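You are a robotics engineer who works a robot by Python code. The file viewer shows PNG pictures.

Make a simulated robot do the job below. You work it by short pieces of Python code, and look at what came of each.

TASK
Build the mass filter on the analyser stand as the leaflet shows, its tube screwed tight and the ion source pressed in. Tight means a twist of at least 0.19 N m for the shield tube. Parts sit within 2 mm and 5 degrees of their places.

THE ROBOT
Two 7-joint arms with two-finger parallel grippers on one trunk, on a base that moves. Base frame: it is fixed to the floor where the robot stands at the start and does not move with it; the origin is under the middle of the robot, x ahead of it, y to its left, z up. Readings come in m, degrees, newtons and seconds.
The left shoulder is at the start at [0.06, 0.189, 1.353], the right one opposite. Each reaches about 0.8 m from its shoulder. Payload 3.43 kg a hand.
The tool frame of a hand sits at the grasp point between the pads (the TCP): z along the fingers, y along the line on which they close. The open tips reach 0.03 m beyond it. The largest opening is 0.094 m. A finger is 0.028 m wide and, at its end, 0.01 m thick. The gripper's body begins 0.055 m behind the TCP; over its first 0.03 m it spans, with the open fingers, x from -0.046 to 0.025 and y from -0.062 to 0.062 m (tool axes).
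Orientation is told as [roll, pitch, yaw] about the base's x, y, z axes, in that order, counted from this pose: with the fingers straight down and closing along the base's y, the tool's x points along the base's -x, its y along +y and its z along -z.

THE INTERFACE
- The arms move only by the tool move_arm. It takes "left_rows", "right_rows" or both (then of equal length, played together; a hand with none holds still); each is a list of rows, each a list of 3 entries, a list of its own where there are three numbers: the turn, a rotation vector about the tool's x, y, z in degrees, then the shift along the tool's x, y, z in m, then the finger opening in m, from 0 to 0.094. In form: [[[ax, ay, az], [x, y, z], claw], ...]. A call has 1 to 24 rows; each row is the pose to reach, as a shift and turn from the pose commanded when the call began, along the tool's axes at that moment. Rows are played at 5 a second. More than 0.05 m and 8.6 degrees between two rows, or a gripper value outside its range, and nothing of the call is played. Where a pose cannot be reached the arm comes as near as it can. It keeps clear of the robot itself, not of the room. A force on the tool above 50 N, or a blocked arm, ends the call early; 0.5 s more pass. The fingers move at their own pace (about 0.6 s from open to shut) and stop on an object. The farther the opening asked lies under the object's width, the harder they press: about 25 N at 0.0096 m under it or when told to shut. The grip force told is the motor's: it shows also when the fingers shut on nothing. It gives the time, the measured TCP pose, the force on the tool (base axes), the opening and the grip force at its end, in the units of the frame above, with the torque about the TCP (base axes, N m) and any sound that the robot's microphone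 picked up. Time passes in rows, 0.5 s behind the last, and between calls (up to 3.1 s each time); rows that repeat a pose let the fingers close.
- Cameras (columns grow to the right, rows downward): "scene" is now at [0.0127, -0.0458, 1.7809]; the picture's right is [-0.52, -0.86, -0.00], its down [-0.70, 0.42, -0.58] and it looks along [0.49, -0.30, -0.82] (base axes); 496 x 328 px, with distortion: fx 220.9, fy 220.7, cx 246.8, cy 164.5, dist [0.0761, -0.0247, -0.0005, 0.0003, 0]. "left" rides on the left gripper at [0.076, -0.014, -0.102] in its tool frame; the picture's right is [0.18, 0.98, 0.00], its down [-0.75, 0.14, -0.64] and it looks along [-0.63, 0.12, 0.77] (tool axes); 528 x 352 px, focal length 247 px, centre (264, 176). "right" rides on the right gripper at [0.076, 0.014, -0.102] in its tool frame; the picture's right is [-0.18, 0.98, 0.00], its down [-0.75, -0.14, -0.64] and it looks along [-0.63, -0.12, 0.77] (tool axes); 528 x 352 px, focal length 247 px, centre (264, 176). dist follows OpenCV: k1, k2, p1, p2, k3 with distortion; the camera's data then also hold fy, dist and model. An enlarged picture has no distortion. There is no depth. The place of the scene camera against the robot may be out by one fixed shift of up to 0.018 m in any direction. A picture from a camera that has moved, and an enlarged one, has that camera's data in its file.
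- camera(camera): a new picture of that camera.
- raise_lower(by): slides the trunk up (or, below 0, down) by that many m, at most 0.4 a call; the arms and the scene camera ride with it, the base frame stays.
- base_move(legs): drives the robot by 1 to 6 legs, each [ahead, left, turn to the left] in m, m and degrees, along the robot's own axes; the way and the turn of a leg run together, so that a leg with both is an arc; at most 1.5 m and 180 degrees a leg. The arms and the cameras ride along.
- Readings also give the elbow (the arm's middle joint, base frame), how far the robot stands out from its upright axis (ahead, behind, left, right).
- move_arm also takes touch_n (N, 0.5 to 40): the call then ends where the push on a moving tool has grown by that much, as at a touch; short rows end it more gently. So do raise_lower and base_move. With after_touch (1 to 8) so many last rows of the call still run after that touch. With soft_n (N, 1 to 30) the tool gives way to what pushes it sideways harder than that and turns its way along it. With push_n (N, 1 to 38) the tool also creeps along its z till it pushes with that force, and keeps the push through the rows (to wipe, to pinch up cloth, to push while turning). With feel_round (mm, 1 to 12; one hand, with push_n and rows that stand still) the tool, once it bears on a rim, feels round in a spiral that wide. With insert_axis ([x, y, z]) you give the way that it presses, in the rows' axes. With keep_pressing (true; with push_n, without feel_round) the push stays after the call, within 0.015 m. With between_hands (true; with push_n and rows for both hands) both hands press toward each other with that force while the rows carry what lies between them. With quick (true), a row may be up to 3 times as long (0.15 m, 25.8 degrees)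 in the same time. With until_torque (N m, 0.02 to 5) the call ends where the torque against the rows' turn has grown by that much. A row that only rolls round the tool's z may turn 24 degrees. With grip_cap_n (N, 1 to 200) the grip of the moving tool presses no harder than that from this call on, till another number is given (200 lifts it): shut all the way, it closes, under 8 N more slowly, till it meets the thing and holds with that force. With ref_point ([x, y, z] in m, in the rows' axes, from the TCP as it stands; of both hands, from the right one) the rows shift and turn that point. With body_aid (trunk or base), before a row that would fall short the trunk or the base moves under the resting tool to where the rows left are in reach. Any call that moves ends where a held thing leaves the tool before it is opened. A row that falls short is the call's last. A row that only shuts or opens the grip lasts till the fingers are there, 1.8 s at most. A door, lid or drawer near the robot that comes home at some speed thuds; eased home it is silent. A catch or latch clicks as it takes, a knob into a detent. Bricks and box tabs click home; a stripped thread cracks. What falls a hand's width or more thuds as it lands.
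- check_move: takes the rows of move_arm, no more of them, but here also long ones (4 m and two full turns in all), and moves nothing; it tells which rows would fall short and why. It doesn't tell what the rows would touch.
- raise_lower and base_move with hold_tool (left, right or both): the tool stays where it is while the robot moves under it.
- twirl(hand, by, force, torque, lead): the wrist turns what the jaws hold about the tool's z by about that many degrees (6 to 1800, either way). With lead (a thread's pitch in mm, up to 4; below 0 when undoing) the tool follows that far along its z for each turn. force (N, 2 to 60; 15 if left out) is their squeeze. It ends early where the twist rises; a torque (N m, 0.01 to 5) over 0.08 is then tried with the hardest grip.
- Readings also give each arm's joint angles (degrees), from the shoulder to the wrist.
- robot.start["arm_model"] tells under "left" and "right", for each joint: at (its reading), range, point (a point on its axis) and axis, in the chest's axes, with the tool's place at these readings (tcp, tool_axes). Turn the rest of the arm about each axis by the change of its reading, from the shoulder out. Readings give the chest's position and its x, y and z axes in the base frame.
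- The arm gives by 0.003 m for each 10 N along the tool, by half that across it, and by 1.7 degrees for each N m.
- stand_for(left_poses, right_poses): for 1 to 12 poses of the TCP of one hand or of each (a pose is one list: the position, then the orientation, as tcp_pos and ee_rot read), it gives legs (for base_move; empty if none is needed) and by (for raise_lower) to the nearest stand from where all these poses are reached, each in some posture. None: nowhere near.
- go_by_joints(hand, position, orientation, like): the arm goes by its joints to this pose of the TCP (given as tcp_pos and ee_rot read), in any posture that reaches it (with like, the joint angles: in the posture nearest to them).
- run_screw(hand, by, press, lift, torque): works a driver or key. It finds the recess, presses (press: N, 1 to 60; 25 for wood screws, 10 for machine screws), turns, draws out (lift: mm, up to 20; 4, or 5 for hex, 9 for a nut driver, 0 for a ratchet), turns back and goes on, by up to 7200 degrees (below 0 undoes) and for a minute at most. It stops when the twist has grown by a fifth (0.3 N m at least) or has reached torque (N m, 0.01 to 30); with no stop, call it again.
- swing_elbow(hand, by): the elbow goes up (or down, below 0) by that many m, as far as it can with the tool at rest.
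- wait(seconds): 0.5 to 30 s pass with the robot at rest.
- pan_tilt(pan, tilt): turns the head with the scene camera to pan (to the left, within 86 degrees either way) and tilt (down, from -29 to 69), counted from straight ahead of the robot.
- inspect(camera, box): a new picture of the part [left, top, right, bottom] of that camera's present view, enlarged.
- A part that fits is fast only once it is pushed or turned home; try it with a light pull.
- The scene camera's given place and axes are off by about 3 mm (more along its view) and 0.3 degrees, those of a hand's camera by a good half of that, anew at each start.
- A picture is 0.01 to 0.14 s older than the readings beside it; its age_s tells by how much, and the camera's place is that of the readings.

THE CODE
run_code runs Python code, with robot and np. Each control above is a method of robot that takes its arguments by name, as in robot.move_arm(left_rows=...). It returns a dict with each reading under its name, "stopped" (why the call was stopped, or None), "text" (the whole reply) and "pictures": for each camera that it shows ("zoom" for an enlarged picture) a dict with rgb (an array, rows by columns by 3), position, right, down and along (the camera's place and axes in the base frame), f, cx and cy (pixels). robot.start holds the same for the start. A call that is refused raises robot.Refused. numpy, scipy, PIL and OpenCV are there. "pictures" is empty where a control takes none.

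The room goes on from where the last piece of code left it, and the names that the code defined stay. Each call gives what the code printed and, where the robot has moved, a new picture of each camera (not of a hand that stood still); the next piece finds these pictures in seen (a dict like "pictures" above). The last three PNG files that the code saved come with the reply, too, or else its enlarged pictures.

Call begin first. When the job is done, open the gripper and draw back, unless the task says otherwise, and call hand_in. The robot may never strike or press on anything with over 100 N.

Request:
begin()

```text
The code runs in /workdir/runs/start0.
clock: 0.0
left_tcp_pos: [0.4138, -0.0124, 1.1236]
left_ee_rot: [0.1, 0.1, -0.1]
left_force: [-0.4, -1.1, -0.3]
left_torque: [-0.02, -0.01, 0.04]
left_width: 0.0941
left_grip_force: 0.1
left_joint angles: [-29.4, 37.2, 15.0, 98.6, 0.1, 29.2, 29.3]
left_elbow: [0.2731, 0.0698, 1.5494]
right_tcp_pos: [0.174, -0.5285, 1.184]
right_ee_rot: [0.1, 0.1, 0.0]
right_force: [-0.1, 0.1, -0.1]
right_torque: [-0.01, 0.02, 0.0]
right_width: 0.0941
right_grip_force: 0.1
right_joint angles: [71.6, 17.6, 24.5, 104.9, 0.0, 33.0, -71.6]
right_elbow: [0.117, -0.3602, 1.5984]
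trunk travel left (down, up): [-0.925, 0.065]
robot x, y, heading: [0.0014, 0.0003, 0.1]
stands out: [0.468, 0.23, 0.276, 0.591]
chest position: [0.0022, -0.0029, 1.3526]
chest axes: [[1.0, 0.0, -0.001], [0.0, 1.0, 0.0016], [0.001, -0.0016, 1.0]]
head pan, tilt: [-31.2, 54.6]
at 0 s; pictures: scene, right, left
```

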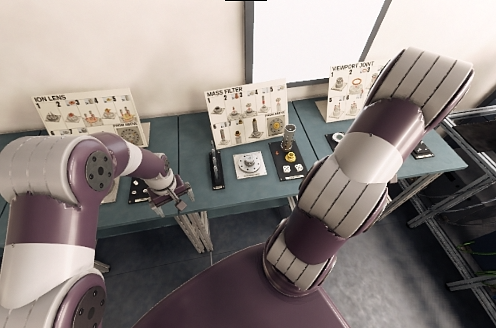

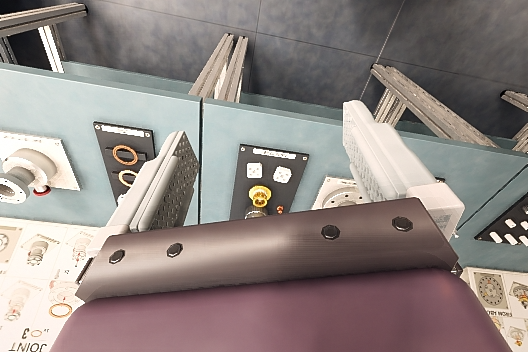

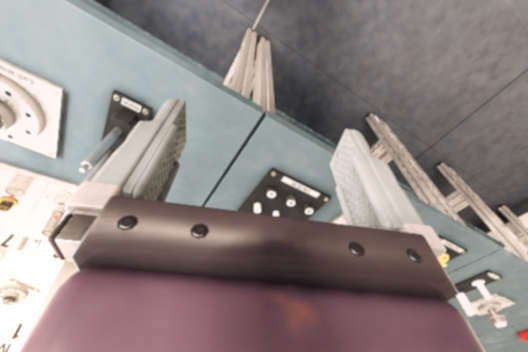

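```python
from PIL import Image
import cv2
print(robot.start.keys())
print(robot.start['arm_model'])
r=robot.inspect(camera='scene',box=[200,75,295,155])
Image.fromarray(r['pictures']['zoom']['rgb']).save('a.png')
print({k:v for k,v in r['pictures']['zoom'].items() if k!='rgb'}, r['pictures']['zoom']['rgb'].shape)
r=robot.inspect(camera='scene',box=[200,115,320,200])
Image.fromarray(r['pictures']['zoom']['rgb']).save('b.png')
print(r['text'])
```

```text
dict_keys(['stopped', 'text', 'clock', 'left_tcp_pos', 'left_ee_rot', 'left_force', 'left_torque', 'left_width', 'left_grip_force', 'left_joint angles', 'left_elbow', 'right_tcp_pos', 'right_ee_rot', 'right_force', 'right_torque', 'right_width', 'right_grip_force', 'right_joint angles', 'right_elbow', 'trunk travel left (down, up)', 'robot x, y, heading', 'stands out', 'chest position', 'chest axes', 'head pan, tilt', 'pictures', 'arm_model'])
{'left': {'at': [-29.4, 37.21, 14.98, 98.63, 0.06, 29.17, 29.35], 'range': [[-129.0, 129.0], [-18.0, 155.0], [-26.0, 95.0], [2.0, 147.0], [-164.0, 164.0], [-115.0, 55.0], [-172.0, 172.0]], 'point': [[0.0588, 0.1909, -0.0998], [0.0587, 0.191, 0.0002], [0.1422, 0.1441, 0.1267], [0.2699, 0.0722, 0.1969], [0.3331, 0.0365, 0.1384], [0.4114, -0.0078, -0.022], [0.4115, -0.0079, -0.092]], 'axis': [[-0.001, 0.0016, 1.0], [0.491, 0.8712, -0.0009], [0.491, 0.8712, -0.0009], [0.491, 0.8712, -0.0009], [-0.4257, 0.2408, 0.8723], [0.4902, 0.8716, -0.0014], [-0.001, 0.0022, 1.0]], 'slides': [False, False, False, False, False, False, False], 'tcp': [0.4116, -0.0082, -0.227], 'tool_axes': [[-1.0, 0.0001, -0.001], [0.0001, 1.0, -0.0022], [0.001, -0.0022, -1.0]]}, 'right': {'at': [71.57, 17.61, 24.47, 104.93, -0.03, 32.97, -71.55], 'range': [[-129.0, 129.0], [-18.0, 155.0], [-26.0, 95.0], [2.0, 147.0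], [-164.0, 164.0], [-115.0, 55.0], [-172.0, 172.0]], 'point': [[0.0588, -0.1868, -0.0992], [0.0587, -0.1866, 0.0008], [0.0737, -0.232, 0.1522], [0.1154, -0.3572, 0.247], [0.1395, -0.4296, 0.1934], [0.1713, -0.5248, 0.0394], [0.1714, -0.525, -0.0306]], 'axis': [[0.001, -0.0016, -1.0], [0.9487, 0.3161, 0.0004], [0.9487, 0.3161, 0.0004], [0.9487, 0.3161, 0.0004], [0.1729, -0.518, -0.8377], [0.9486, 0.3165, 0.0001], [0.0009, -0.0022, -1.0]], 'slides': [False, False, False, False, False, False, False], 'tcp': [0.1715, -0.5253, -0.1656], 'tool_axes': [[-1.0, 0.0, -0.0009], [0.0, 1.0, -0.0022], [0.0009, -0.0022, -1.0]]}}
{'position': array([ 0.0127, -0.0458,  1.7809]), 'right': array([-0.518 , -0.8554, -0.0009]), 'down': array([-0.6977,  0.423 , -0.5782]), 'along': array([ 0.495 , -0.2989, -0.8159]), 'f': 906.5, 'cx': 245.2, 'cy': 362.9, 'age_s': 0.036} (324, 496, 3)
3.83 times; it has an f, cx and cy of its own
at 0 s; pictures: a.png, b.png
```

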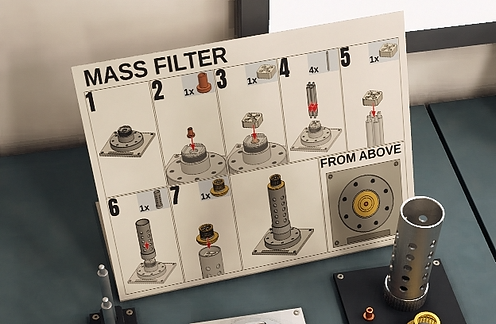

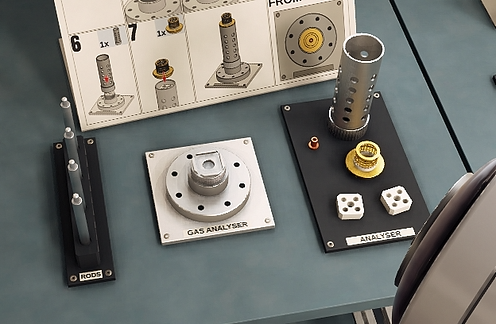

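```python
def zoom(cam,box,name=None,scale=2):
    r=robot.inspect(camera=cam,box=box)
    p=r['pictures']['zoom']
    if name:
        im=Image.fromarray(p['rgb']); im=im.resize((im.width*scale,im.height*scale),Image.LANCZOS); im.save(name)
    return p
z1=zoom('scene',[205,85,255,120],'a.png')
z2=zoom('scene',[243,80,293,115],'b.png')
z3=zoom('scene',[210,113,270,150],'c.png')
```

```text
at 0 s; pictures: a.png, b.png, c.png
```

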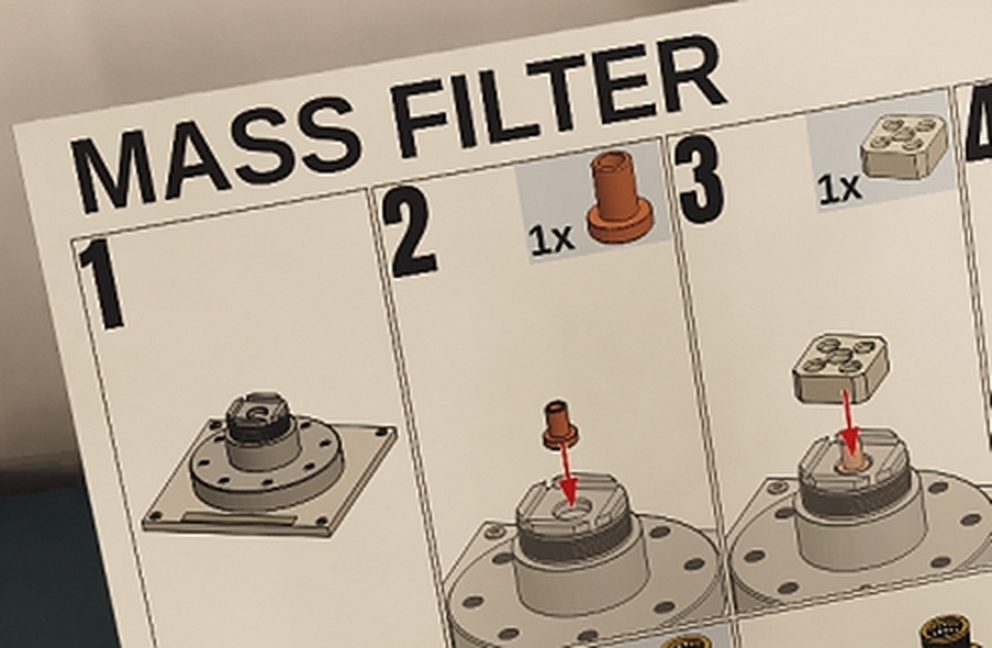

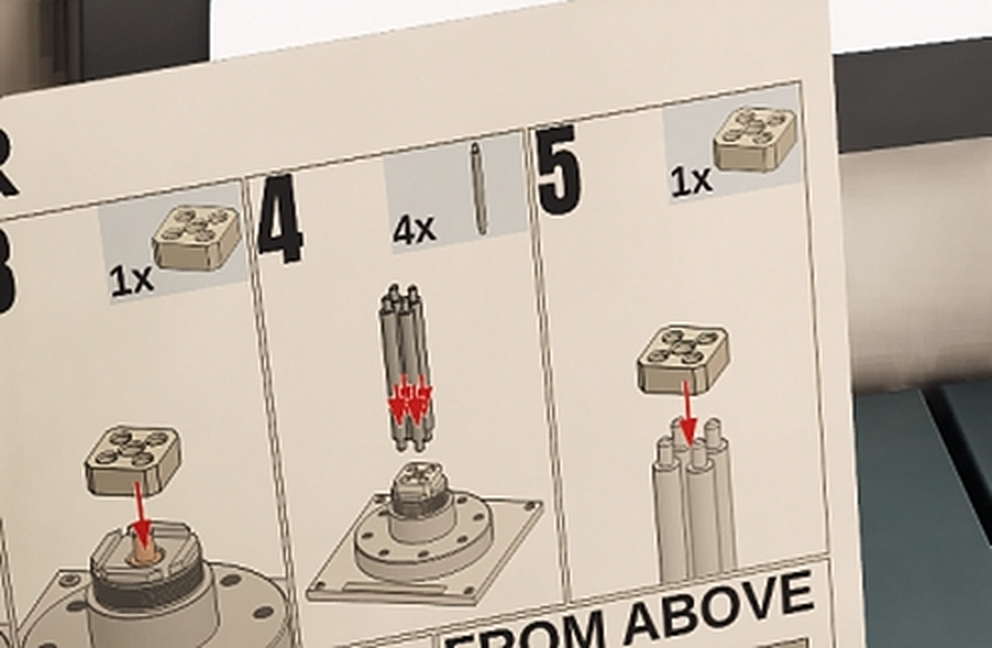

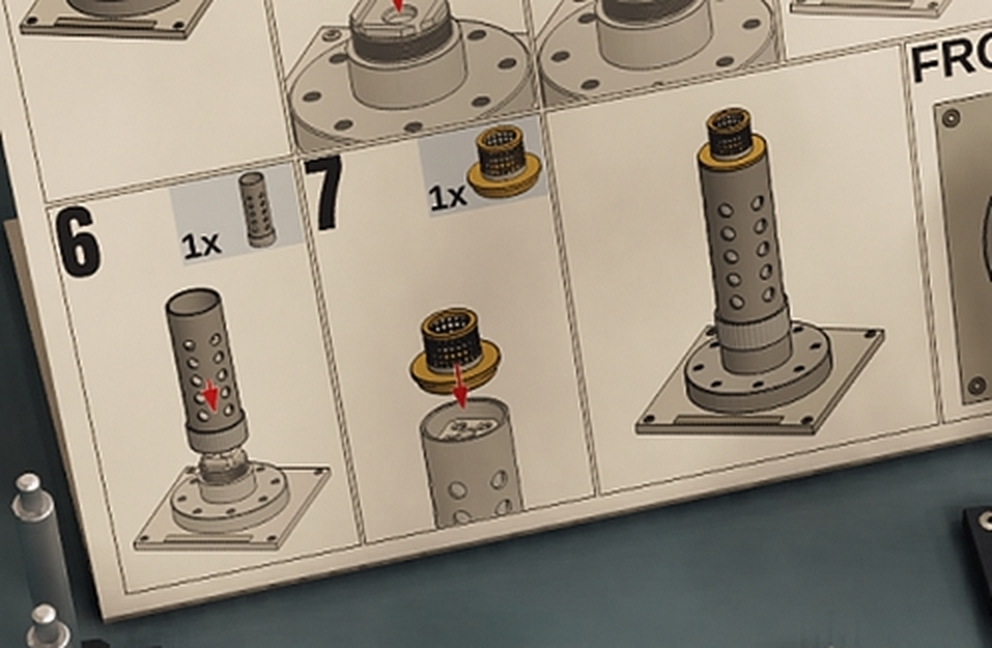

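```python
z1=zoom('scene',[228,145,272,182],'a.png')
z2=zoom('scene',[262,120,312,182],'b.png')
z3=zoom('scene',[200,135,240,192],'c.png')
for z in (z1,z2,z3): print({k:v for k,v in z.items() if k!='rgb'}, z['rgb'].shape)
```

```text
{'position': array([ 0.0127, -0.0458,  1.7809]), 'right': array([-0.518 , -0.8554, -0.0009]), 'down': array([-0.6977,  0.423 , -0.5782]), 'along': array([ 0.495 , -0.2989, -0.8159]), 'f': 1937.3, 'cx': 219.8, 'cy': 171.0, 'age_s': 0.036} (324, 496, 3)
{'position': array([ 0.0127, -0.0458,  1.7809]), 'right': array([-0.518 , -0.8554, -0.0009]), 'down': array([-0.6977,  0.423 , -0.5782]), 'along': array([ 0.495 , -0.2989, -0.8159]), 'f': 1158.0, 'cx': 38.5, 'cy': 232.6, 'age_s': 0.036} (324, 496, 3)
{'position': array([ 0.0127, -0.0458,  1.7809]), 'right': array([-0.518 , -0.8554, -0.0009]), 'down': array([-0.6977,  0.423 , -0.5782]), 'along': array([ 0.495 , -0.2989, -0.8159]), 'f': 1257.9, 'cx': 400.0, 'cy': 167.9, 'age_s': 0.036} (324, 496, 3)
at 0 s; pictures: a.png, b.png, c.png
```

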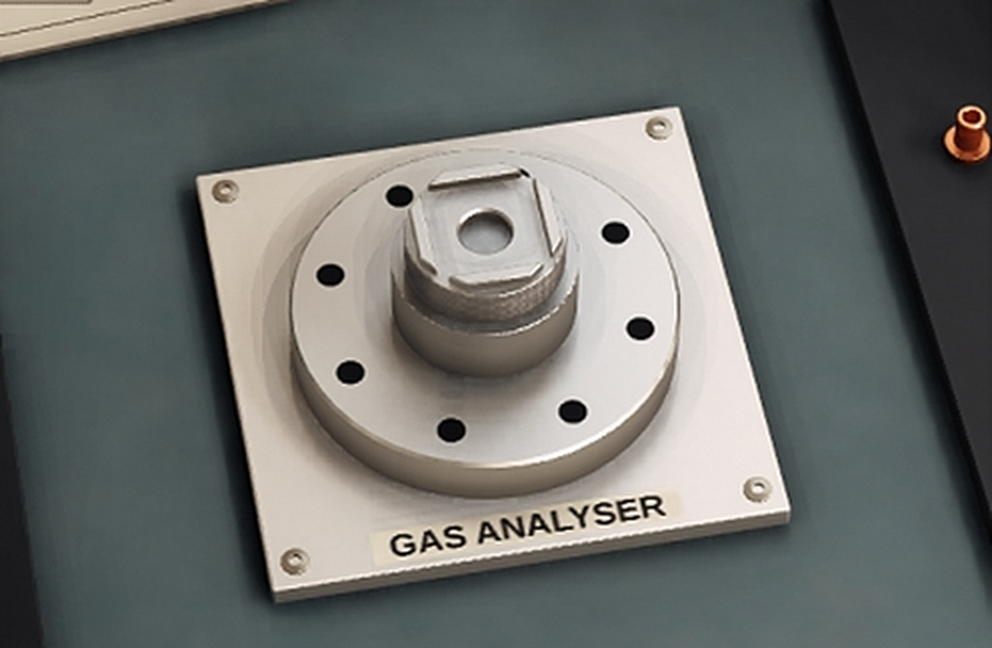

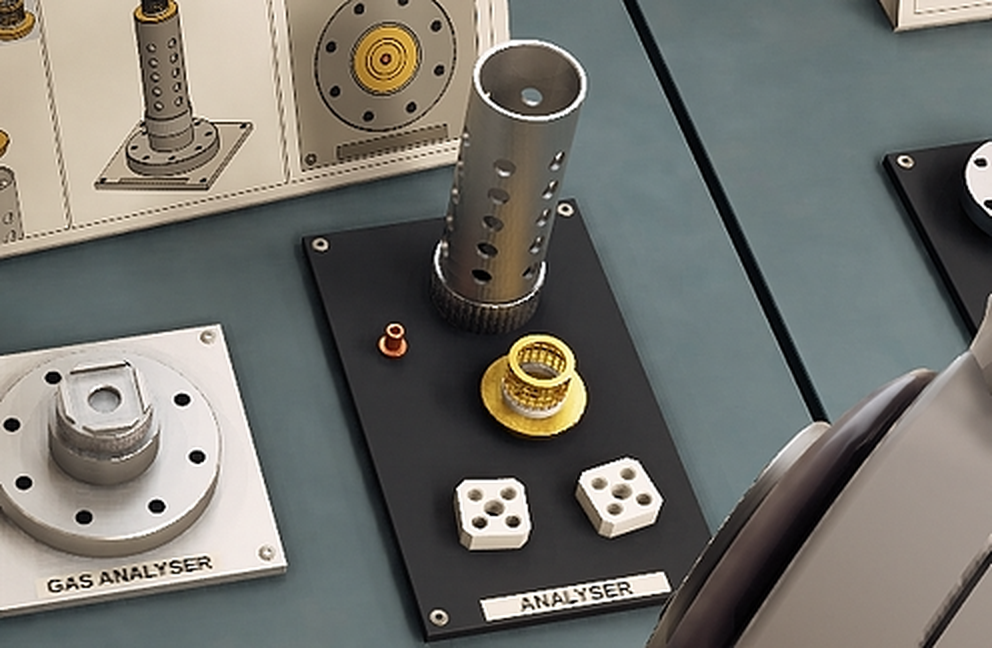

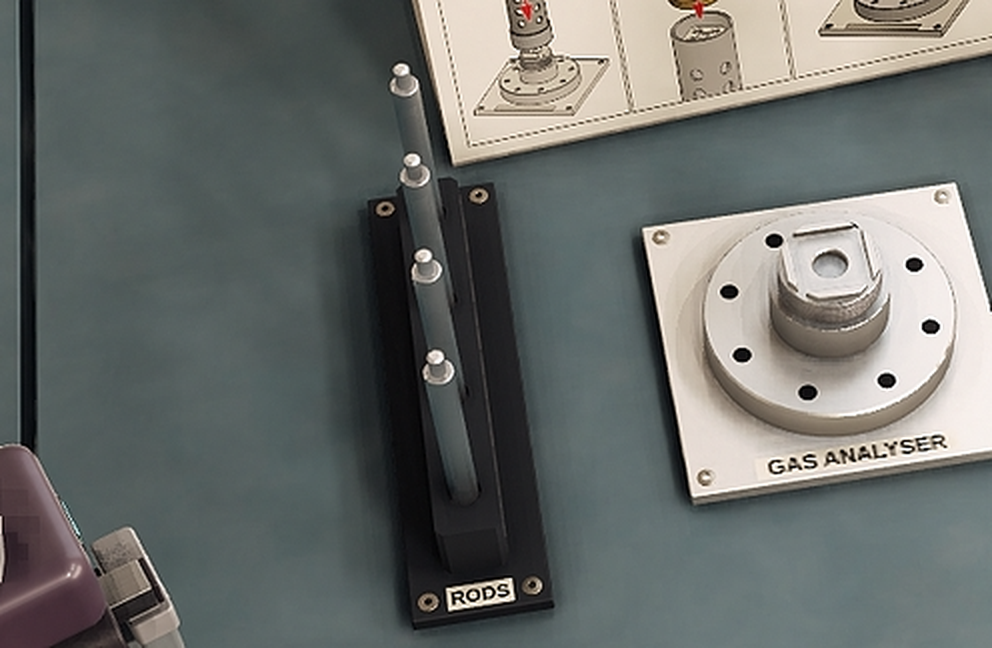

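```python
from scipy.spatial.transform import Rotation as Rot
np.set_printoptions(precision=4,suppress=True,linewidth=160)
def ray(p,u,v):
    if 'dist' in p and p['dist'] is not None:
        K=np.array([[p['f'],0,p['cx']],[0,p.get('fy',p['f']),p['cy']],[0,0,1.]])
        x,y=cv2.undistortPoints(np.array([[[u,v]]],float),K,np.array(p['dist'],float))[0,0]
    else:
        x=(u-p['cx'])/p['f']; y=(v-p['cy'])/p['f']
    d=np.array(p['right'])*x+np.array(p['down'])*y+np.array(p['along'])
    return np.array(p['position'],float),d/np.linalg.norm(d)
def onz(p,u,v,z):
    o,d=ray(p,u,v); return o+d*(z-o[2])/d[2]
def tri(rays):
    A=np.zeros((3,3));b=np.zeros(3)
    for o,d in rays:
        M=np.eye(3)-np.outer(d,d);A+=M;b+=M@o
    X=np.linalg.solve(A,b)
    return X,[float(np.linalg.norm(np.cross(X-o,d))) for o,d in rays]
def proj(p,X):
    X=np.asarray(X,float)-p['position']
    z=X@p['along']
    return np.stack([p['cx']+p['f']*(X@p['right'])/z,p['cy']+p['f']*(X@p['down'])/z],-1)
P=robot.start['pictures']
print({k:v for k,v in P['scene'].items() if k!='rgb'})
print({k:v for k,v in P['right'].items() if k!='rgb'})
print(tri([ray(z2,493/2,508/2),ray(P['right'],282,174)]))
print(tri([ray(z2,621/2,492/2),ray(P['right'],254,170)]))
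zr=zoom('right',[220,130,380,230],'a.png')
zl=zoom('left',[0,60,170,190],'b.png')
```

```text
{'position': array([ 0.0127, -0.0458,  1.7809]), 'right': array([-0.518 , -0.8554, -0.0009]), 'down': array([-0.6977,  0.423 , -0.5782]), 'along': array([ 0.495 , -0.2989, -0.8159]), 'f': 220.9, 'cx': 246.8, 'cy': 164.5, 'fy': 220.7, 'dist': array([ 0.0761, -0.0247, -0.0005,  0.0003,  0.    ]), 'model': 'radial', 'age_s': 0.036}
{'position': array([ 0.099 , -0.5141,  1.2876]), 'right': array([ 0.1837,  0.983 , -0.0002]), 'down': array([ 0.7547, -0.1409,  0.6407]), 'along': array([ 0.6298, -0.1178, -0.7678]), 'f': 247.0, 'cx': 264.0, 'cy': 176.0, 'age_s': 0.046}
(array([ 0.4435, -0.5379,  0.8679]), [0.0012336380782672755, 0.0012336380782672148])
(array([ 0.4185, -0.595 ,  0.8706]), [0.0018957273324300852, 0.0018957273324298818])
at 0 s; pictures: a.png, b.png
```

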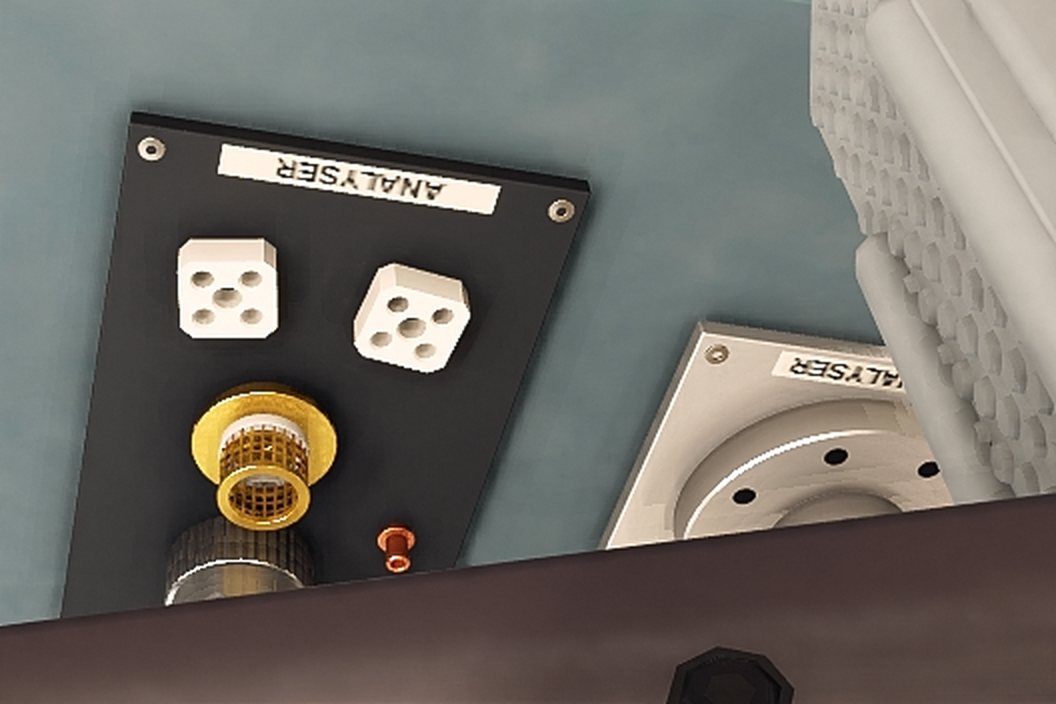

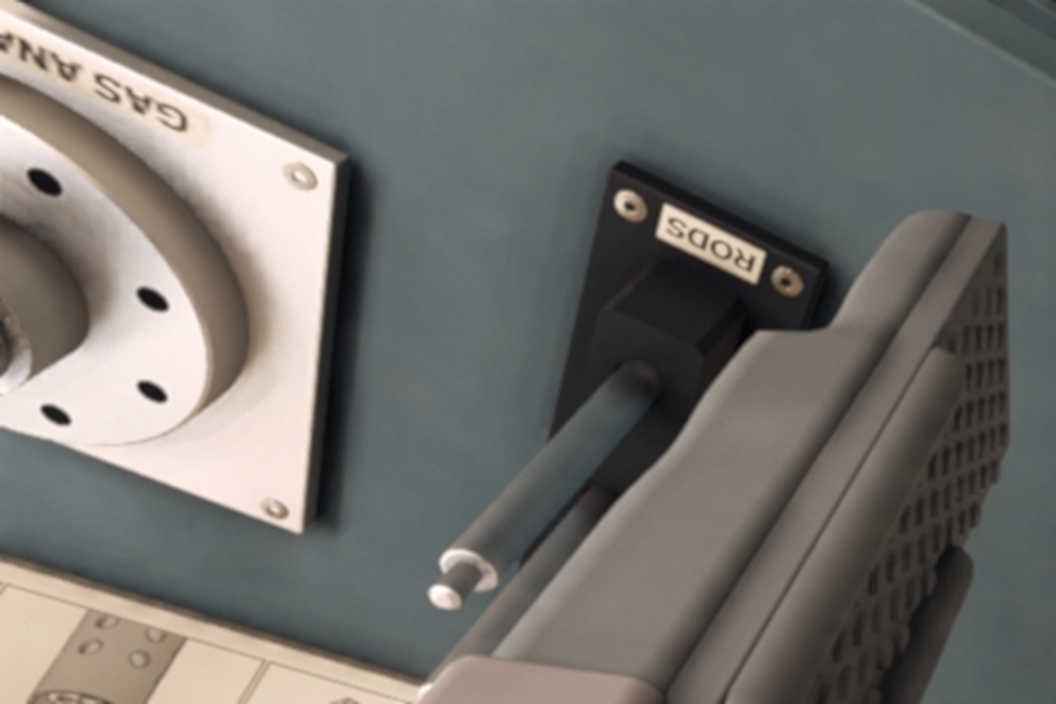

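```python
print('plate corner', tri([ray(z1,789/2,512/2),ray(zr,703/2,332/2)]))
print('plate screw FR', tri([ray(z1,757/2,488/2),ray(zr,716/2,353/2)]))
print('plate screw FL', tri([ray(z1,294/2,560/2),ray(zl,300/2,176/2)]))
print('plate screw BL', tri([ray(z1,225/2,190/2),ray(zl,274/2,508/2)]))
print('rod1 top', tri([ray(z3,435/2,356/2),ray(zl,444/2,596/2)]))
print('cup top', tri([ray(z2,395/2,330/2),ray(zr,398/2,562/2)]))
print('ion top', tri([ray(z2,541/2,360/2),ray(zr,263/2,497/2)]))
for n,(u,v) in dict(FL=(294,560),FR=(757,488),BL=(225,190),BR=(658,127)).items(): print(n,onz(z1,u/2,v/2,0.862))
S=P['scene']
for u,v in [(100,228),(200,210),(300,193),(400,178),(465,166),(178,116),(290,101),(184,210),(318,165)]: print(u,v,onz(S,u,v,0.855))
```

```text
plate corner (array([ 0.4737, -0.4398,  0.8601]), [0.003986623342529888, 0.003986623342529736])
plate screw FR (array([ 0.4842, -0.4359,  0.8607]), [0.0034030231650183963, 0.003403023165018409])
plate screw FL (array([ 0.5363, -0.312 ,  0.8535]), [0.0035731749790606673, 0.0035731749790606634])
plate screw BL (array([ 0.6576, -0.3575,  0.8579]), [0.003146300584366884, 0.0031463005843667606])
rod1 top (array([ 0.5607, -0.21  ,  0.9903]), [0.003550099693900957, 0.0035500996939006914])
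cup top (array([ 0.5507, -0.5568,  0.879 ]), [0.002639104205733699, 0.0026391042057335107])
ion top (array([ 0.4869, -0.5947,  0.8996]), [0.0027753041258775334, 0.0027753041258776574])
FL [ 0.5274 -0.3089  0.862 ]
FR [ 0.4803 -0.433   0.862 ]
BL [ 0.6511 -0.3564  0.862 ]
BR [ 0.6041 -0.4802  0.862 ]
100 228 [0.6137 0.3057 0.855 ]
200 210 [ 0.4697 -0.0776  0.855 ]
300 193 [ 0.3052 -0.5131  0.855 ]
400 178 [ 0.1266 -0.9702  0.855 ]
465 166 [ 0.0154 -1.2885  0.855 ]
178 116 [ 1.0949 -0.2164  0.855 ]
290 101 [ 0.8565 -0.8778  0.855 ]
184 210 [ 0.5068 -0.0173  0.855 ]
318 165 [ 0.3839 -0.6931  0.855 ]
at 0 s; pictures: none, as the robot has not moved
```

```python
R0=np.diag([-1.,1,-1])
def Rof(rpy): return Rot.from_euler('xyz',rpy,degrees=True).as_matrix()@R0
def rpyof(R): return Rot.from_matrix(R@R0.T).as_euler('xyz',degrees=True)
last={'r':robot.start}
def upd(r):
    last['r']=r; return r
def pose(h='right',r=None):
    r=r or last['r']; return np.array(r[h+'_tcp_pos'],float),Rof(r[h+'_ee_rot'])
def brief(r=None,h='right'):
    r=r or last['r']
    print(h,'t',r['clock'],'pos',np.array(r[h+'_tcp_pos']),'rot',r[h+'_ee_rot'],'F',r[h+'_force'],'T',r[h+'_torque'],'w',r[h+'_width'],'g',r[h+'_grip_force'],'stop',r['stopped'])
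r=upd(robot.base_move(legs=[[0,0,-21.1],[0.06,0,0]]))
print(r['text'])
r=upd(robot.pan_tilt(pan=-15,tilt=56))
print(r['text'])
```

```text
clock: 2.8
left_tcp_pos: [0.4372, -0.1844, 1.1244]
left_ee_rot: [0.1, 0.2, -21.4]
left_force: [-0.5, 0.9, -0.3]
left_torque: [0.02, -0.01, 0.0]
left_width: 0.0941
left_grip_force: 0.0
left_joint angles: [-29.4, 37.2, 15.0, 98.7, 0.0, 29.3, 29.4]
left_elbow: [0.3337, -0.0536, 1.55]
right_tcp_pos: [0.0271, -0.579, 1.184]
right_ee_rot: [0.1, 0.2, -21.4]
right_force: [0.1, -0.3, -0.1]
right_torque: [-0.08, 0.0, 0.0]
right_width: 0.0941
right_grip_force: 0.0
right_joint angles: [71.6, 17.7, 24.4, 104.9, -0.1, 33.1, -71.5]
right_elbow: [0.0322, -0.4, 1.5997]
trunk travel left (down, up): [-0.925, 0.065]
robot x, y, heading: [0.0547, -0.0239, -21.3]
stands out: [0.47, 0.26, 0.276, 0.592]
chest position: [0.0579, -0.0229, 1.3518]
chest axes: [[0.9316, -0.3635, -0.0026], [0.3635, 0.9316, 0.0017], [0.0018, -0.0026, 1.0]]
head pan, tilt: [-31.2, 54.6]
clock: 4.0
left_tcp_pos: [0.4362, -0.183, 1.1247]
left_ee_rot: [0.1, 0.1, -21.4]
left_force: [-0.2, -0.1, -0.2]
left_torque: [0.0, -0.03, -0.02]
left_width: 0.0941
left_grip_force: 0.0
left_joint angles: [-29.4, 37.3, 14.9, 98.5, 0.0, 29.3, 29.4]
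left_elbow: [0.3336, -0.0549, 1.549]
right_tcp_pos: [0.0254, -0.5768, 1.1846]
right_ee_rot: [0.1, 0.1, -21.4]
right_force: [-0.1, 0.1, 0.9]
right_torque: [0.0, -0.01, -0.01]
right_width: 0.0941
right_grip_force: 0.0
right_joint angles: [71.5, 17.7, 24.4, 104.8, -0.1, 33.1, -71.4]
right_elbow: [0.0322, -0.4, 1.5997]
trunk travel left (down, up): [-0.925, 0.065]
robot x, y, heading: [0.0544, -0.0237, -21.3]
stands out: [0.468, 0.26, 0.276, 0.592]
chest position: [0.0564, -0.0249, 1.3536]
chest axes: [[0.9315, -0.3636, -0.0012], [0.3636, 0.9315, 0.0017], [0.0005, -0.002, 1.0]]
head pan, tilt: [-15.0, 56.1]
at 4 s; pictures: scene, right, left
```

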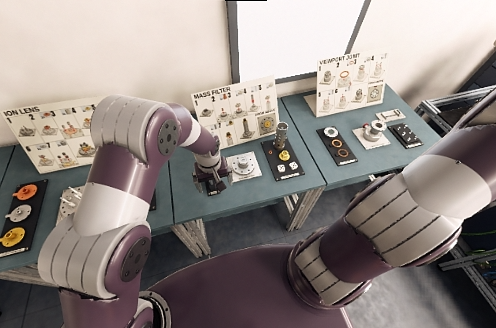

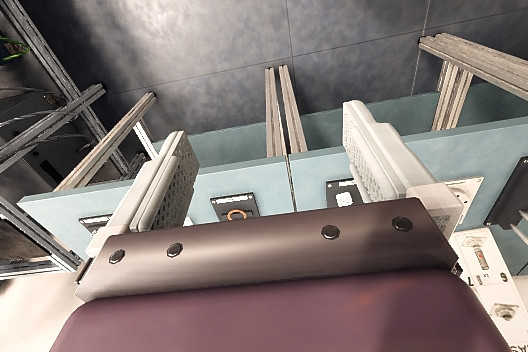

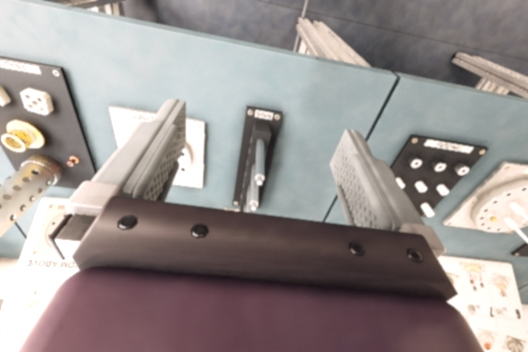

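```python
YAW0=-21.2
W=Rot.from_euler('z',YAW0,degrees=True).as_matrix()
def cv(p):
    q=dict(p)
    for k in ('position','right','down','along'): q[k]=W.T@np.array(p[k],float)
    return q
def pose(h='right',r=None):
    r=r or last['r']; return W.T@np.array(r[h+'_tcp_pos'],float),W.T@Rof(r[h+'_ee_rot'])
def force(h='right',r=None):
    r=r or last['r']; return W.T@np.array(r[h+'_force'],float),W.T@np.array(r[h+'_torque'],float)
def brief(r=None,h='right'):
    r=r or last['r']; p,R=pose(h,r); F,T=force(h,r)
    txt=r['text']
    snd=[l for l in txt.split('\n') if any(w in l.lower() for w in ('sound','heard','click','thud','short','felt','feel'))]
    print(h,'t',r['clock'],'pos',p,'rpy',np.round(rpyof(R),2),'F',np.round(F,1),'T',np.round(T,2),'w',r[h+'_width'],'g',r[h+'_grip_force'],'stop',r['stopped'],snd if snd else '')
grip={'left':0.094,'right':0.094}
def mkrows(h,p,R,w=None,step=0.04,astep=8.0,hold=0,nmin=1):
    p0,Rc=pose(h)
    d=Rc.T@(np.asarray(p,float)-p0); rv=Rot.from_matrix(Rc.T@R).as_rotvec(degrees=True)
    n=int(max(nmin,np.ceil(np.linalg.norm(d)/step),np.ceil(np.linalg.norm(rv)/astep)))
    w=grip[h] if w is None else w
    rows=[[list(map(float,rv*(i+1)/n)),list(map(float,d*(i+1)/n)),float(w)] for i in range(n)]
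    return rows+[rows[-1]]*hold
def goto(h,p,rpy=None,w=None,step=0.04,astep=8.0,hold=0,nmin=1,quiet=False,**kw):
    R=pose(h)[1] if rpy is None else (Rof(rpy) if np.ndim(rpy)==1 else rpy)
    while True:
        rows=mkrows(h,p,R,w,step,astep,hold,nmin)
        more=len(rows)>24
        r=upd(robot.move_arm(**{h+'_rows':rows[:(20 if more else 24)]},**kw))
        if w is not None: grip[h]=w
        if r['stopped'] or not more: break
    if not quiet: brief(r,h)
    return r
def zoom(cam,box,name=None,scale=2):
    r=upd(robot.inspect(camera=cam,box=[int(round(b)) for b in box])) if False else robot.inspect(camera=cam,box=[int(round(b)) for b in box])
    p=cv(r['pictures']['zoom'])
    if name:
        im=Image.fromarray(p['rgb']); im=im.resize((im.width*scale,im.height*scale),Image.LANCZOS); im.save(name)
    return p
r=upd(robot.wait(seconds=1)); brief(); brief(h='left')
goto('left',[0.42,0.36,1.20],[0,0,0])
goto('right',[0.50,-0.25,1.18],[0,0,0])
r=goto('right',[0.64,-0.166,1.06],[0,0,0])
print(r['text'])
```

```text
right t 5.0 pos [ 0.2323 -0.5284  1.1847] rpy [ 0.1  0.1 -0.2] F [-0.4 -0.1  0.4] T [ 0.    0.04 -0.02] w 0.0941 g 0.1 stop None 
left t 5.0 pos [ 0.4727 -0.0127  1.1248] rpy [ 0.1  0.1 -0.2] F [ 0.8 -0.2  0.6] T [-0.02 -0.01 -0.01] w 0.0941 g 0.2 stop None 
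left t 7.4 pos [0.418  0.3589 1.2016] rpy [-0.3 -0.1 -0.2] F [-0.6 -0.1  0.6] T [-0.01  0.02  0.  ] w 0.0941 g 0.0 stop None 
right t 9.8 pos [ 0.5013 -0.2491  1.1791] rpy [-0.1  0.3 -0.1] F [1.  0.7 0.8] T [ 0.   -0.01 -0.03] w 0.0941 g 0.1 stop None 
right t 12.0 pos [ 0.6411 -0.1635  1.0598] rpy [ 0.1 -0.3  0.4] F [ 0.6 -0.4 -0.4] T [ 0.03 -0.02  0.02] w 0.0941 g 0.0 stop None 
clock: 12.0
left_tcp_pos: [0.5194, 0.1845, 1.2007]
left_ee_rot: [0.0, 0.2, -21.4]
left_force: [-0.2, 0.4, -0.3]
left_torque: [0.0, -0.01, 0.01]
left_width: 0.0941
left_grip_force: 0.1
left_joint angles: [30.1, 18.1, 16.0, 113.1, -0.1, 32.7, -30.1]
left_elbow: [0.3465, 0.1572, 1.6175]
right_tcp_pos: [0.5386, -0.3843, 1.0598]
right_ee_rot: [0.1, -0.3, -20.8]
right_force: [0.4, -0.6, -0.4]
right_torque: [0.02, -0.03, 0.02]
right_width: 0.0941
right_grip_force: 0.0
right_joint angles: [-2.7, 61.8, 13.8, 59.5, 0.2, 44.4, 2.2]
right_elbow: [0.3287, -0.3138, 1.4328]
right joints allow a turn about the tool's z of: [170.0, -170.0]
trunk travel left (down, up): [-0.925, 0.065]
robot x, y, heading: [0.0544, -0.0237, -21.3]
stands out: [0.627, 0.26, 0.424, 0.267]
chest position: [0.0574, -0.022, 1.3533]
chest axes: [[0.9316, -0.3636, -0.0022], [0.3636, 0.9316, -0.0006], [0.0023, -0.0003, 1.0]]
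head pan, tilt: [-15.0, 56.1]
at 12 s; pictures: scene, right, left
```

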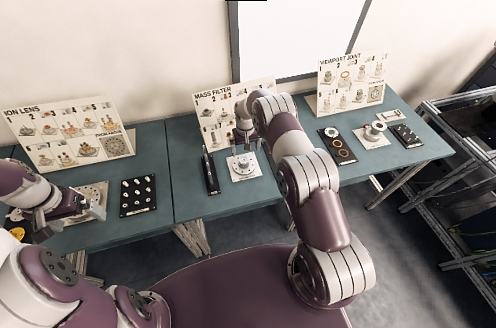

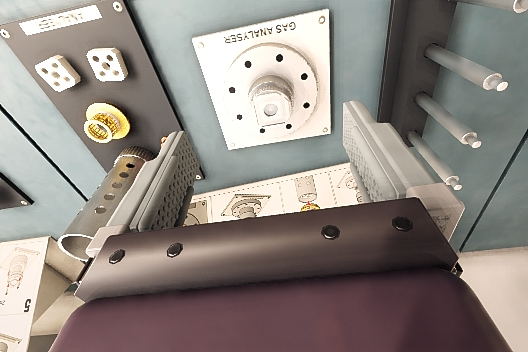

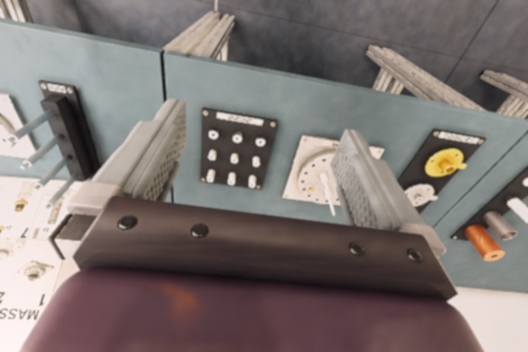

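```python
for i in range(4):
    r=upd(robot.wait(seconds=0.5)); brief(); print(r['chest position'],r['chest axes'][2])
za=zoom('right',[185,0,345,160],'a.png')
zb=zoom('right',[230,70,318,128],'b.png')
print({k:v for k,v in za.items() if k!='rgb'})
print(robot.camera(camera='right')['text'])
```

```text
right t 12.5 pos [ 0.6405 -0.1649  1.0602] rpy [ 0.1 -0.3  0.4] F [-0.5 -0.6 -0.6] T [0.   0.02 0.01] w 0.0941 g 0.1 stop None 
[0.057, -0.022, 1.3533] [0.002, -0.0003, 1.0]
right t 13.0 pos [ 0.6406 -0.1648  1.0602] rpy [ 0.1 -0.3  0.4] F [-0.1  0.8 -0.5] T [ 0.02 -0.    0.02] w 0.0941 g 0.0 stop None 
[0.0571, -0.0219, 1.3533] [0.0021, -0.0002, 1.0]
right t 13.5 pos [ 0.6406 -0.1648  1.0602] rpy [ 0.1 -0.3  0.4] F [-0.3  0.7  0.2] T [-0.03 -0.02  0.  ] w 0.0941 g 0.1 stop None 
[0.0572, -0.0219, 1.3533] [0.0021, -0.0002, 1.0]
right t 14.0 pos [ 0.6406 -0.1648  1.0602] rpy [ 0.1 -0.3  0.4] F [-0.7 -0.7 -0.3] T [-0.02  0.02  0.01] w 0.0941 g 0.0 stop None 
[0.0572, -0.0219, 1.3533] [0.0021, -0.0002, 1.0]
{'position': array([ 0.5639, -0.1514,  1.1634]), 'right': array([0.178 , 0.9841, 0.0025]), 'down': array([ 0.7511, -0.1375,  0.6457]), 'along': array([ 0.6358, -0.113 , -0.7636]), 'f': 543.5, 'cx': 261.8, 'cy': 387.2, 'age_s': 0.036}
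taken
at 14 s; pictures: scene, a.png, b.png
```

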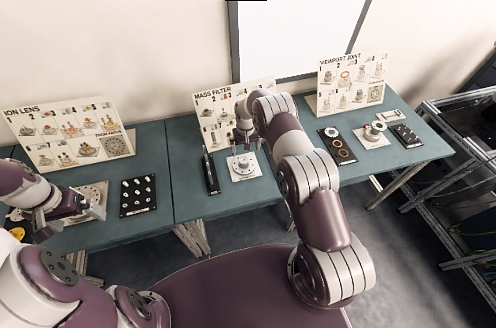

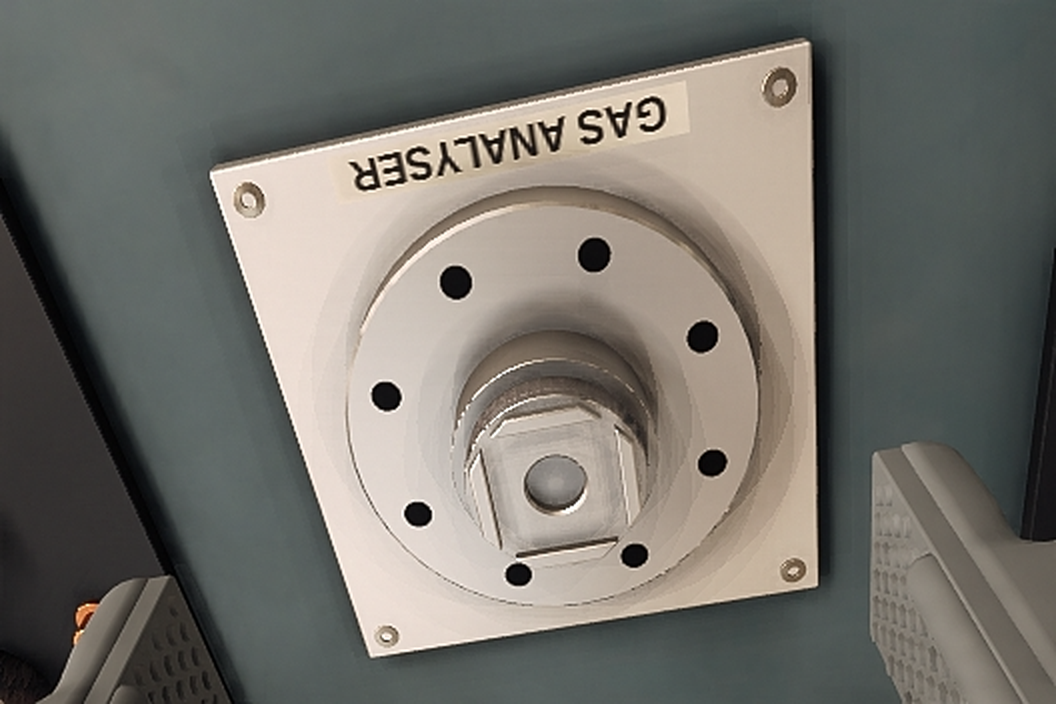

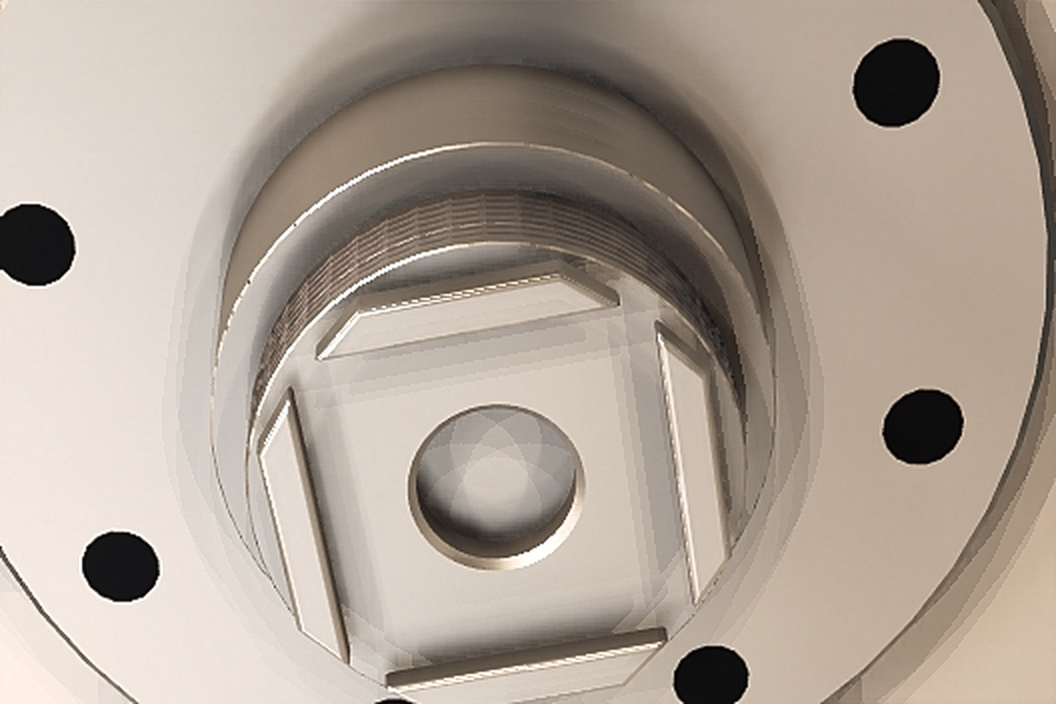

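```python
from scipy import ndimage as ndi
from scipy.optimize import least_squares
def dark_blobs(p,thr=55,amin=20,amax=6000):
    g=p['rgb'].astype(float).mean(2)
    lab,n=ndi.label(g<thr)
    out=[]
    for i,s in enumerate(ndi.find_objects(lab)):
        m=lab[s]==i+1; a=m.sum()
        if a<amin or a>amax: continue
        if s[0].start<3 or s[1].start<3 or s[0].stop>g.shape[0]-3 or s[1].stop>g.shape[1]-3: continue
        M=lab==i+1
        ring=ndi.binary_dilation(M,iterations=5)&~ndi.binary_dilation(M,iterations=3)
        bg=np.median(g[ring]); fg=np.median(g[M])
        if bg<90 or np.percentile(g[ring],8)<0.6*bg: continue
        reg=ndi.binary_dilation(M,iterations=2)
        wgt=np.clip((bg-g)/(bg-fg),0,1)*reg
        yy,xx=np.nonzero(reg); w=wgt[reg]
        cx=(xx*w).sum()/w.sum(); cy=(yy*w).sum()/w.sum()
        C=np.cov(np.stack([xx,yy]),aweights=w+1e-9); ev=np.linalg.eigvalsh(C)
        fill=w.sum()/(4*np.pi*np.sqrt(ev.prod()))
        if abs(fill-1)>0.08: continue
        out.append((cx+0.5,cy+0.5,w.sum()))
    return np.array(out)
b=dark_blobs(za); print(b)
pts=np.array([onz(za,u,v,0.88) for u,v,a in b]); print(pts, pts.mean(0), np.linalg.norm(pts-pts.mean(0),axis=1))
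def settle(t=1.0):
    return upd(robot.wait(seconds=t))
def campose(h='right'):
    p,R=pose(h); s=1 if h=='right' else -1
    return dict(position=p+R@np.array([0.076,0.014*s,-0.102]),right=R@np.array([-0.1835*s,0.983,0]),down=R@np.array([-0.7535,-0.1407*s,-0.642]),along=R@np.array([-0.631,-0.118*s,0.7665]),f=247.,cx=264.,cy=176.)
def look(X,rad,cam='right',name=None,scale=2):
    c=campose(cam) if cam!='scene' else cv(robot.camera(camera='scene')['pictures']['scene'])
    uv=proj(c,X); z=(np.asarray(X)-c['position'])@c['along']
    hh=max(rad*c['f']/z,8); Wd,H=(528,352) if cam!='scene' else (496,328)
    box=[max(0,uv[0]-hh*1.5),max(0,uv[1]-hh),min(Wd,uv[0]+hh*1.5),min(H,uv[1]+hh)]
    p=zoom(cam,box,name,scale)
    if cam!='scene': p['tcp'],p['R']=pose(cam)
    return p
C0=pts.mean(0)
views=[]
for pos,rpy in [([0.64,-0.166,1.06],[0,0,0]),([0.66,-0.166,1.02],[0,0,0]),([0.62,-0.19,1.03],[0,0,25]),([0.66,-0.20,1.06],[0,0,60]),([0.67,-0.19,1.06],[0,0,90]),([0.63,-0.14,1.05],[0,0,-30]),([0.67,-0.14,1.06],[0,0,-75]),([0.64,-0.166,1.03],[0,-18,0]),([0.66,-0.166,1.04],[0,12,0]),([0.65,-0.166,1.04],[14,0,0]),([0.65,-0.166,1.04],[-14,0,0])]:
    goto('right',pos,rpy,quiet=True); settle(1.5)
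    v=look(C0,0.058); v['b']=dark_blobs(v); views.append(v); brief(); print(len(v['b']))
Image.fromarray(np.vstack([np.hstack([v['rgb'] for v in views[i:i+3]]) for i in (0,3,6)])).save('a.png')
```

```text
[[297.1783 127.5151 223.2424]
 [228.0132 141.2567 211.217 ]
 [351.3542 168.497  193.7285]
 [193.2108 198.209  171.3028]
 [356.2238 231.5673 153.0233]
 [209.1284 257.1506 135.266 ]
 [317.3342 277.776  127.8397]]
[[ 0.6402 -0.147   0.88  ]
 [ 0.6404 -0.1815  0.88  ]
 [ 0.6645 -0.1225  0.88  ]
 [ 0.6649 -0.2057  0.88  ]
 [ 0.6989 -0.1223  0.88  ]
 [ 0.6993 -0.2056  0.88  ]
 [ 0.7234 -0.1466  0.88  ]] [ 0.6759 -0.1616  0.88  ] [0.0386 0.0407 0.0408 0.0455 0.0455 0.0498 0.0498]
right t 16.2 pos [ 0.639  -0.1665  1.0613] rpy [ 0.2  0.2 -0.2] F [-0.8  1.   0.7] T [ 0.01 -0.01 -0.01] w 0.0941 g 0.1 stop None 
8
right t 18.6 pos [ 0.6598 -0.1665  1.0204] rpy [ 0.1 -0.2 -0.2] F [-0.6  0.2 -0.1] T [-0.02  0.    0.02] w 0.0941 g 0.2 stop None 
8
right t 21.9 pos [ 0.6213 -0.1912  1.0295] rpy [-0.2  0.1 25.2] F [0.8 0.3 0.2] T [0.   0.04 0.04] w 0.0941 g 0.0 stop None 
7
right t 24.9 pos [ 0.6576 -0.1986  1.0598] rpy [-0.3  0.4 60. ] F [ 0.7 -1.1 -0.5] T [ 0.04  0.01 -0.01] w 0.0941 g 0.0 stop None 
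8
right t 27.6 pos [ 0.672  -0.1903  1.0614] rpy [ 0.1 -0.1 89.8] F [ 0.3 -0.7 -0.2] T [ 0.01 -0.02  0.01] w 0.0941 g 0.1 stop None 
8
right t 32.4 pos [ 0.6282 -0.1402  1.0495] rpy [  0.2   0.2 -29.9] F [-0.1 -0.3  0. ] T [-0.03  0.02  0.03] w 0.0941 g 0.0 stop None 
8
right t 35.6 pos [ 0.6708 -0.1385  1.06  ] rpy [  0.   -0.2 -74.8] F [0.4 0.6 0.1] T [ 0.02 -0.03 -0.01] w 0.0941 g 0.1 stop None 
8
right t 39.5 pos [ 0.6393 -0.166   1.03  ] rpy [  0.2 -18.1  -0.3] F [0.2 0.2 0. ] T [ 0.01  0.01 -0.02] w 0.0941 g 0.1 stop None 
6
right t 42.1 pos [ 0.6542 -0.1668  1.0383] rpy [0.2 4.4 0.1] F [-0.2 -0.3  0.3] T [-0.04  0.04 -0.02] w 0.0941 g 0.0 stop None 
8
right t 44.4 pos [ 0.6494 -0.1661  1.0404] rpy [13.9  0.2  0.1] F [ 0.4 -0.4 -0.4] T [ 0.01  0.01 -0.01] w 0.0941 g 0.1 stop None 
8
right t 47.0 pos [ 0.6509 -0.1652  1.0377] rpy [-13.9  -0.2   0. ] F [-0.7 -0.9 -0.2] T [-0.    0.01 -0.03] w 0.0941 g 0.0 stop None 
6
at 47 s; pictures: scene, right, a.png
```

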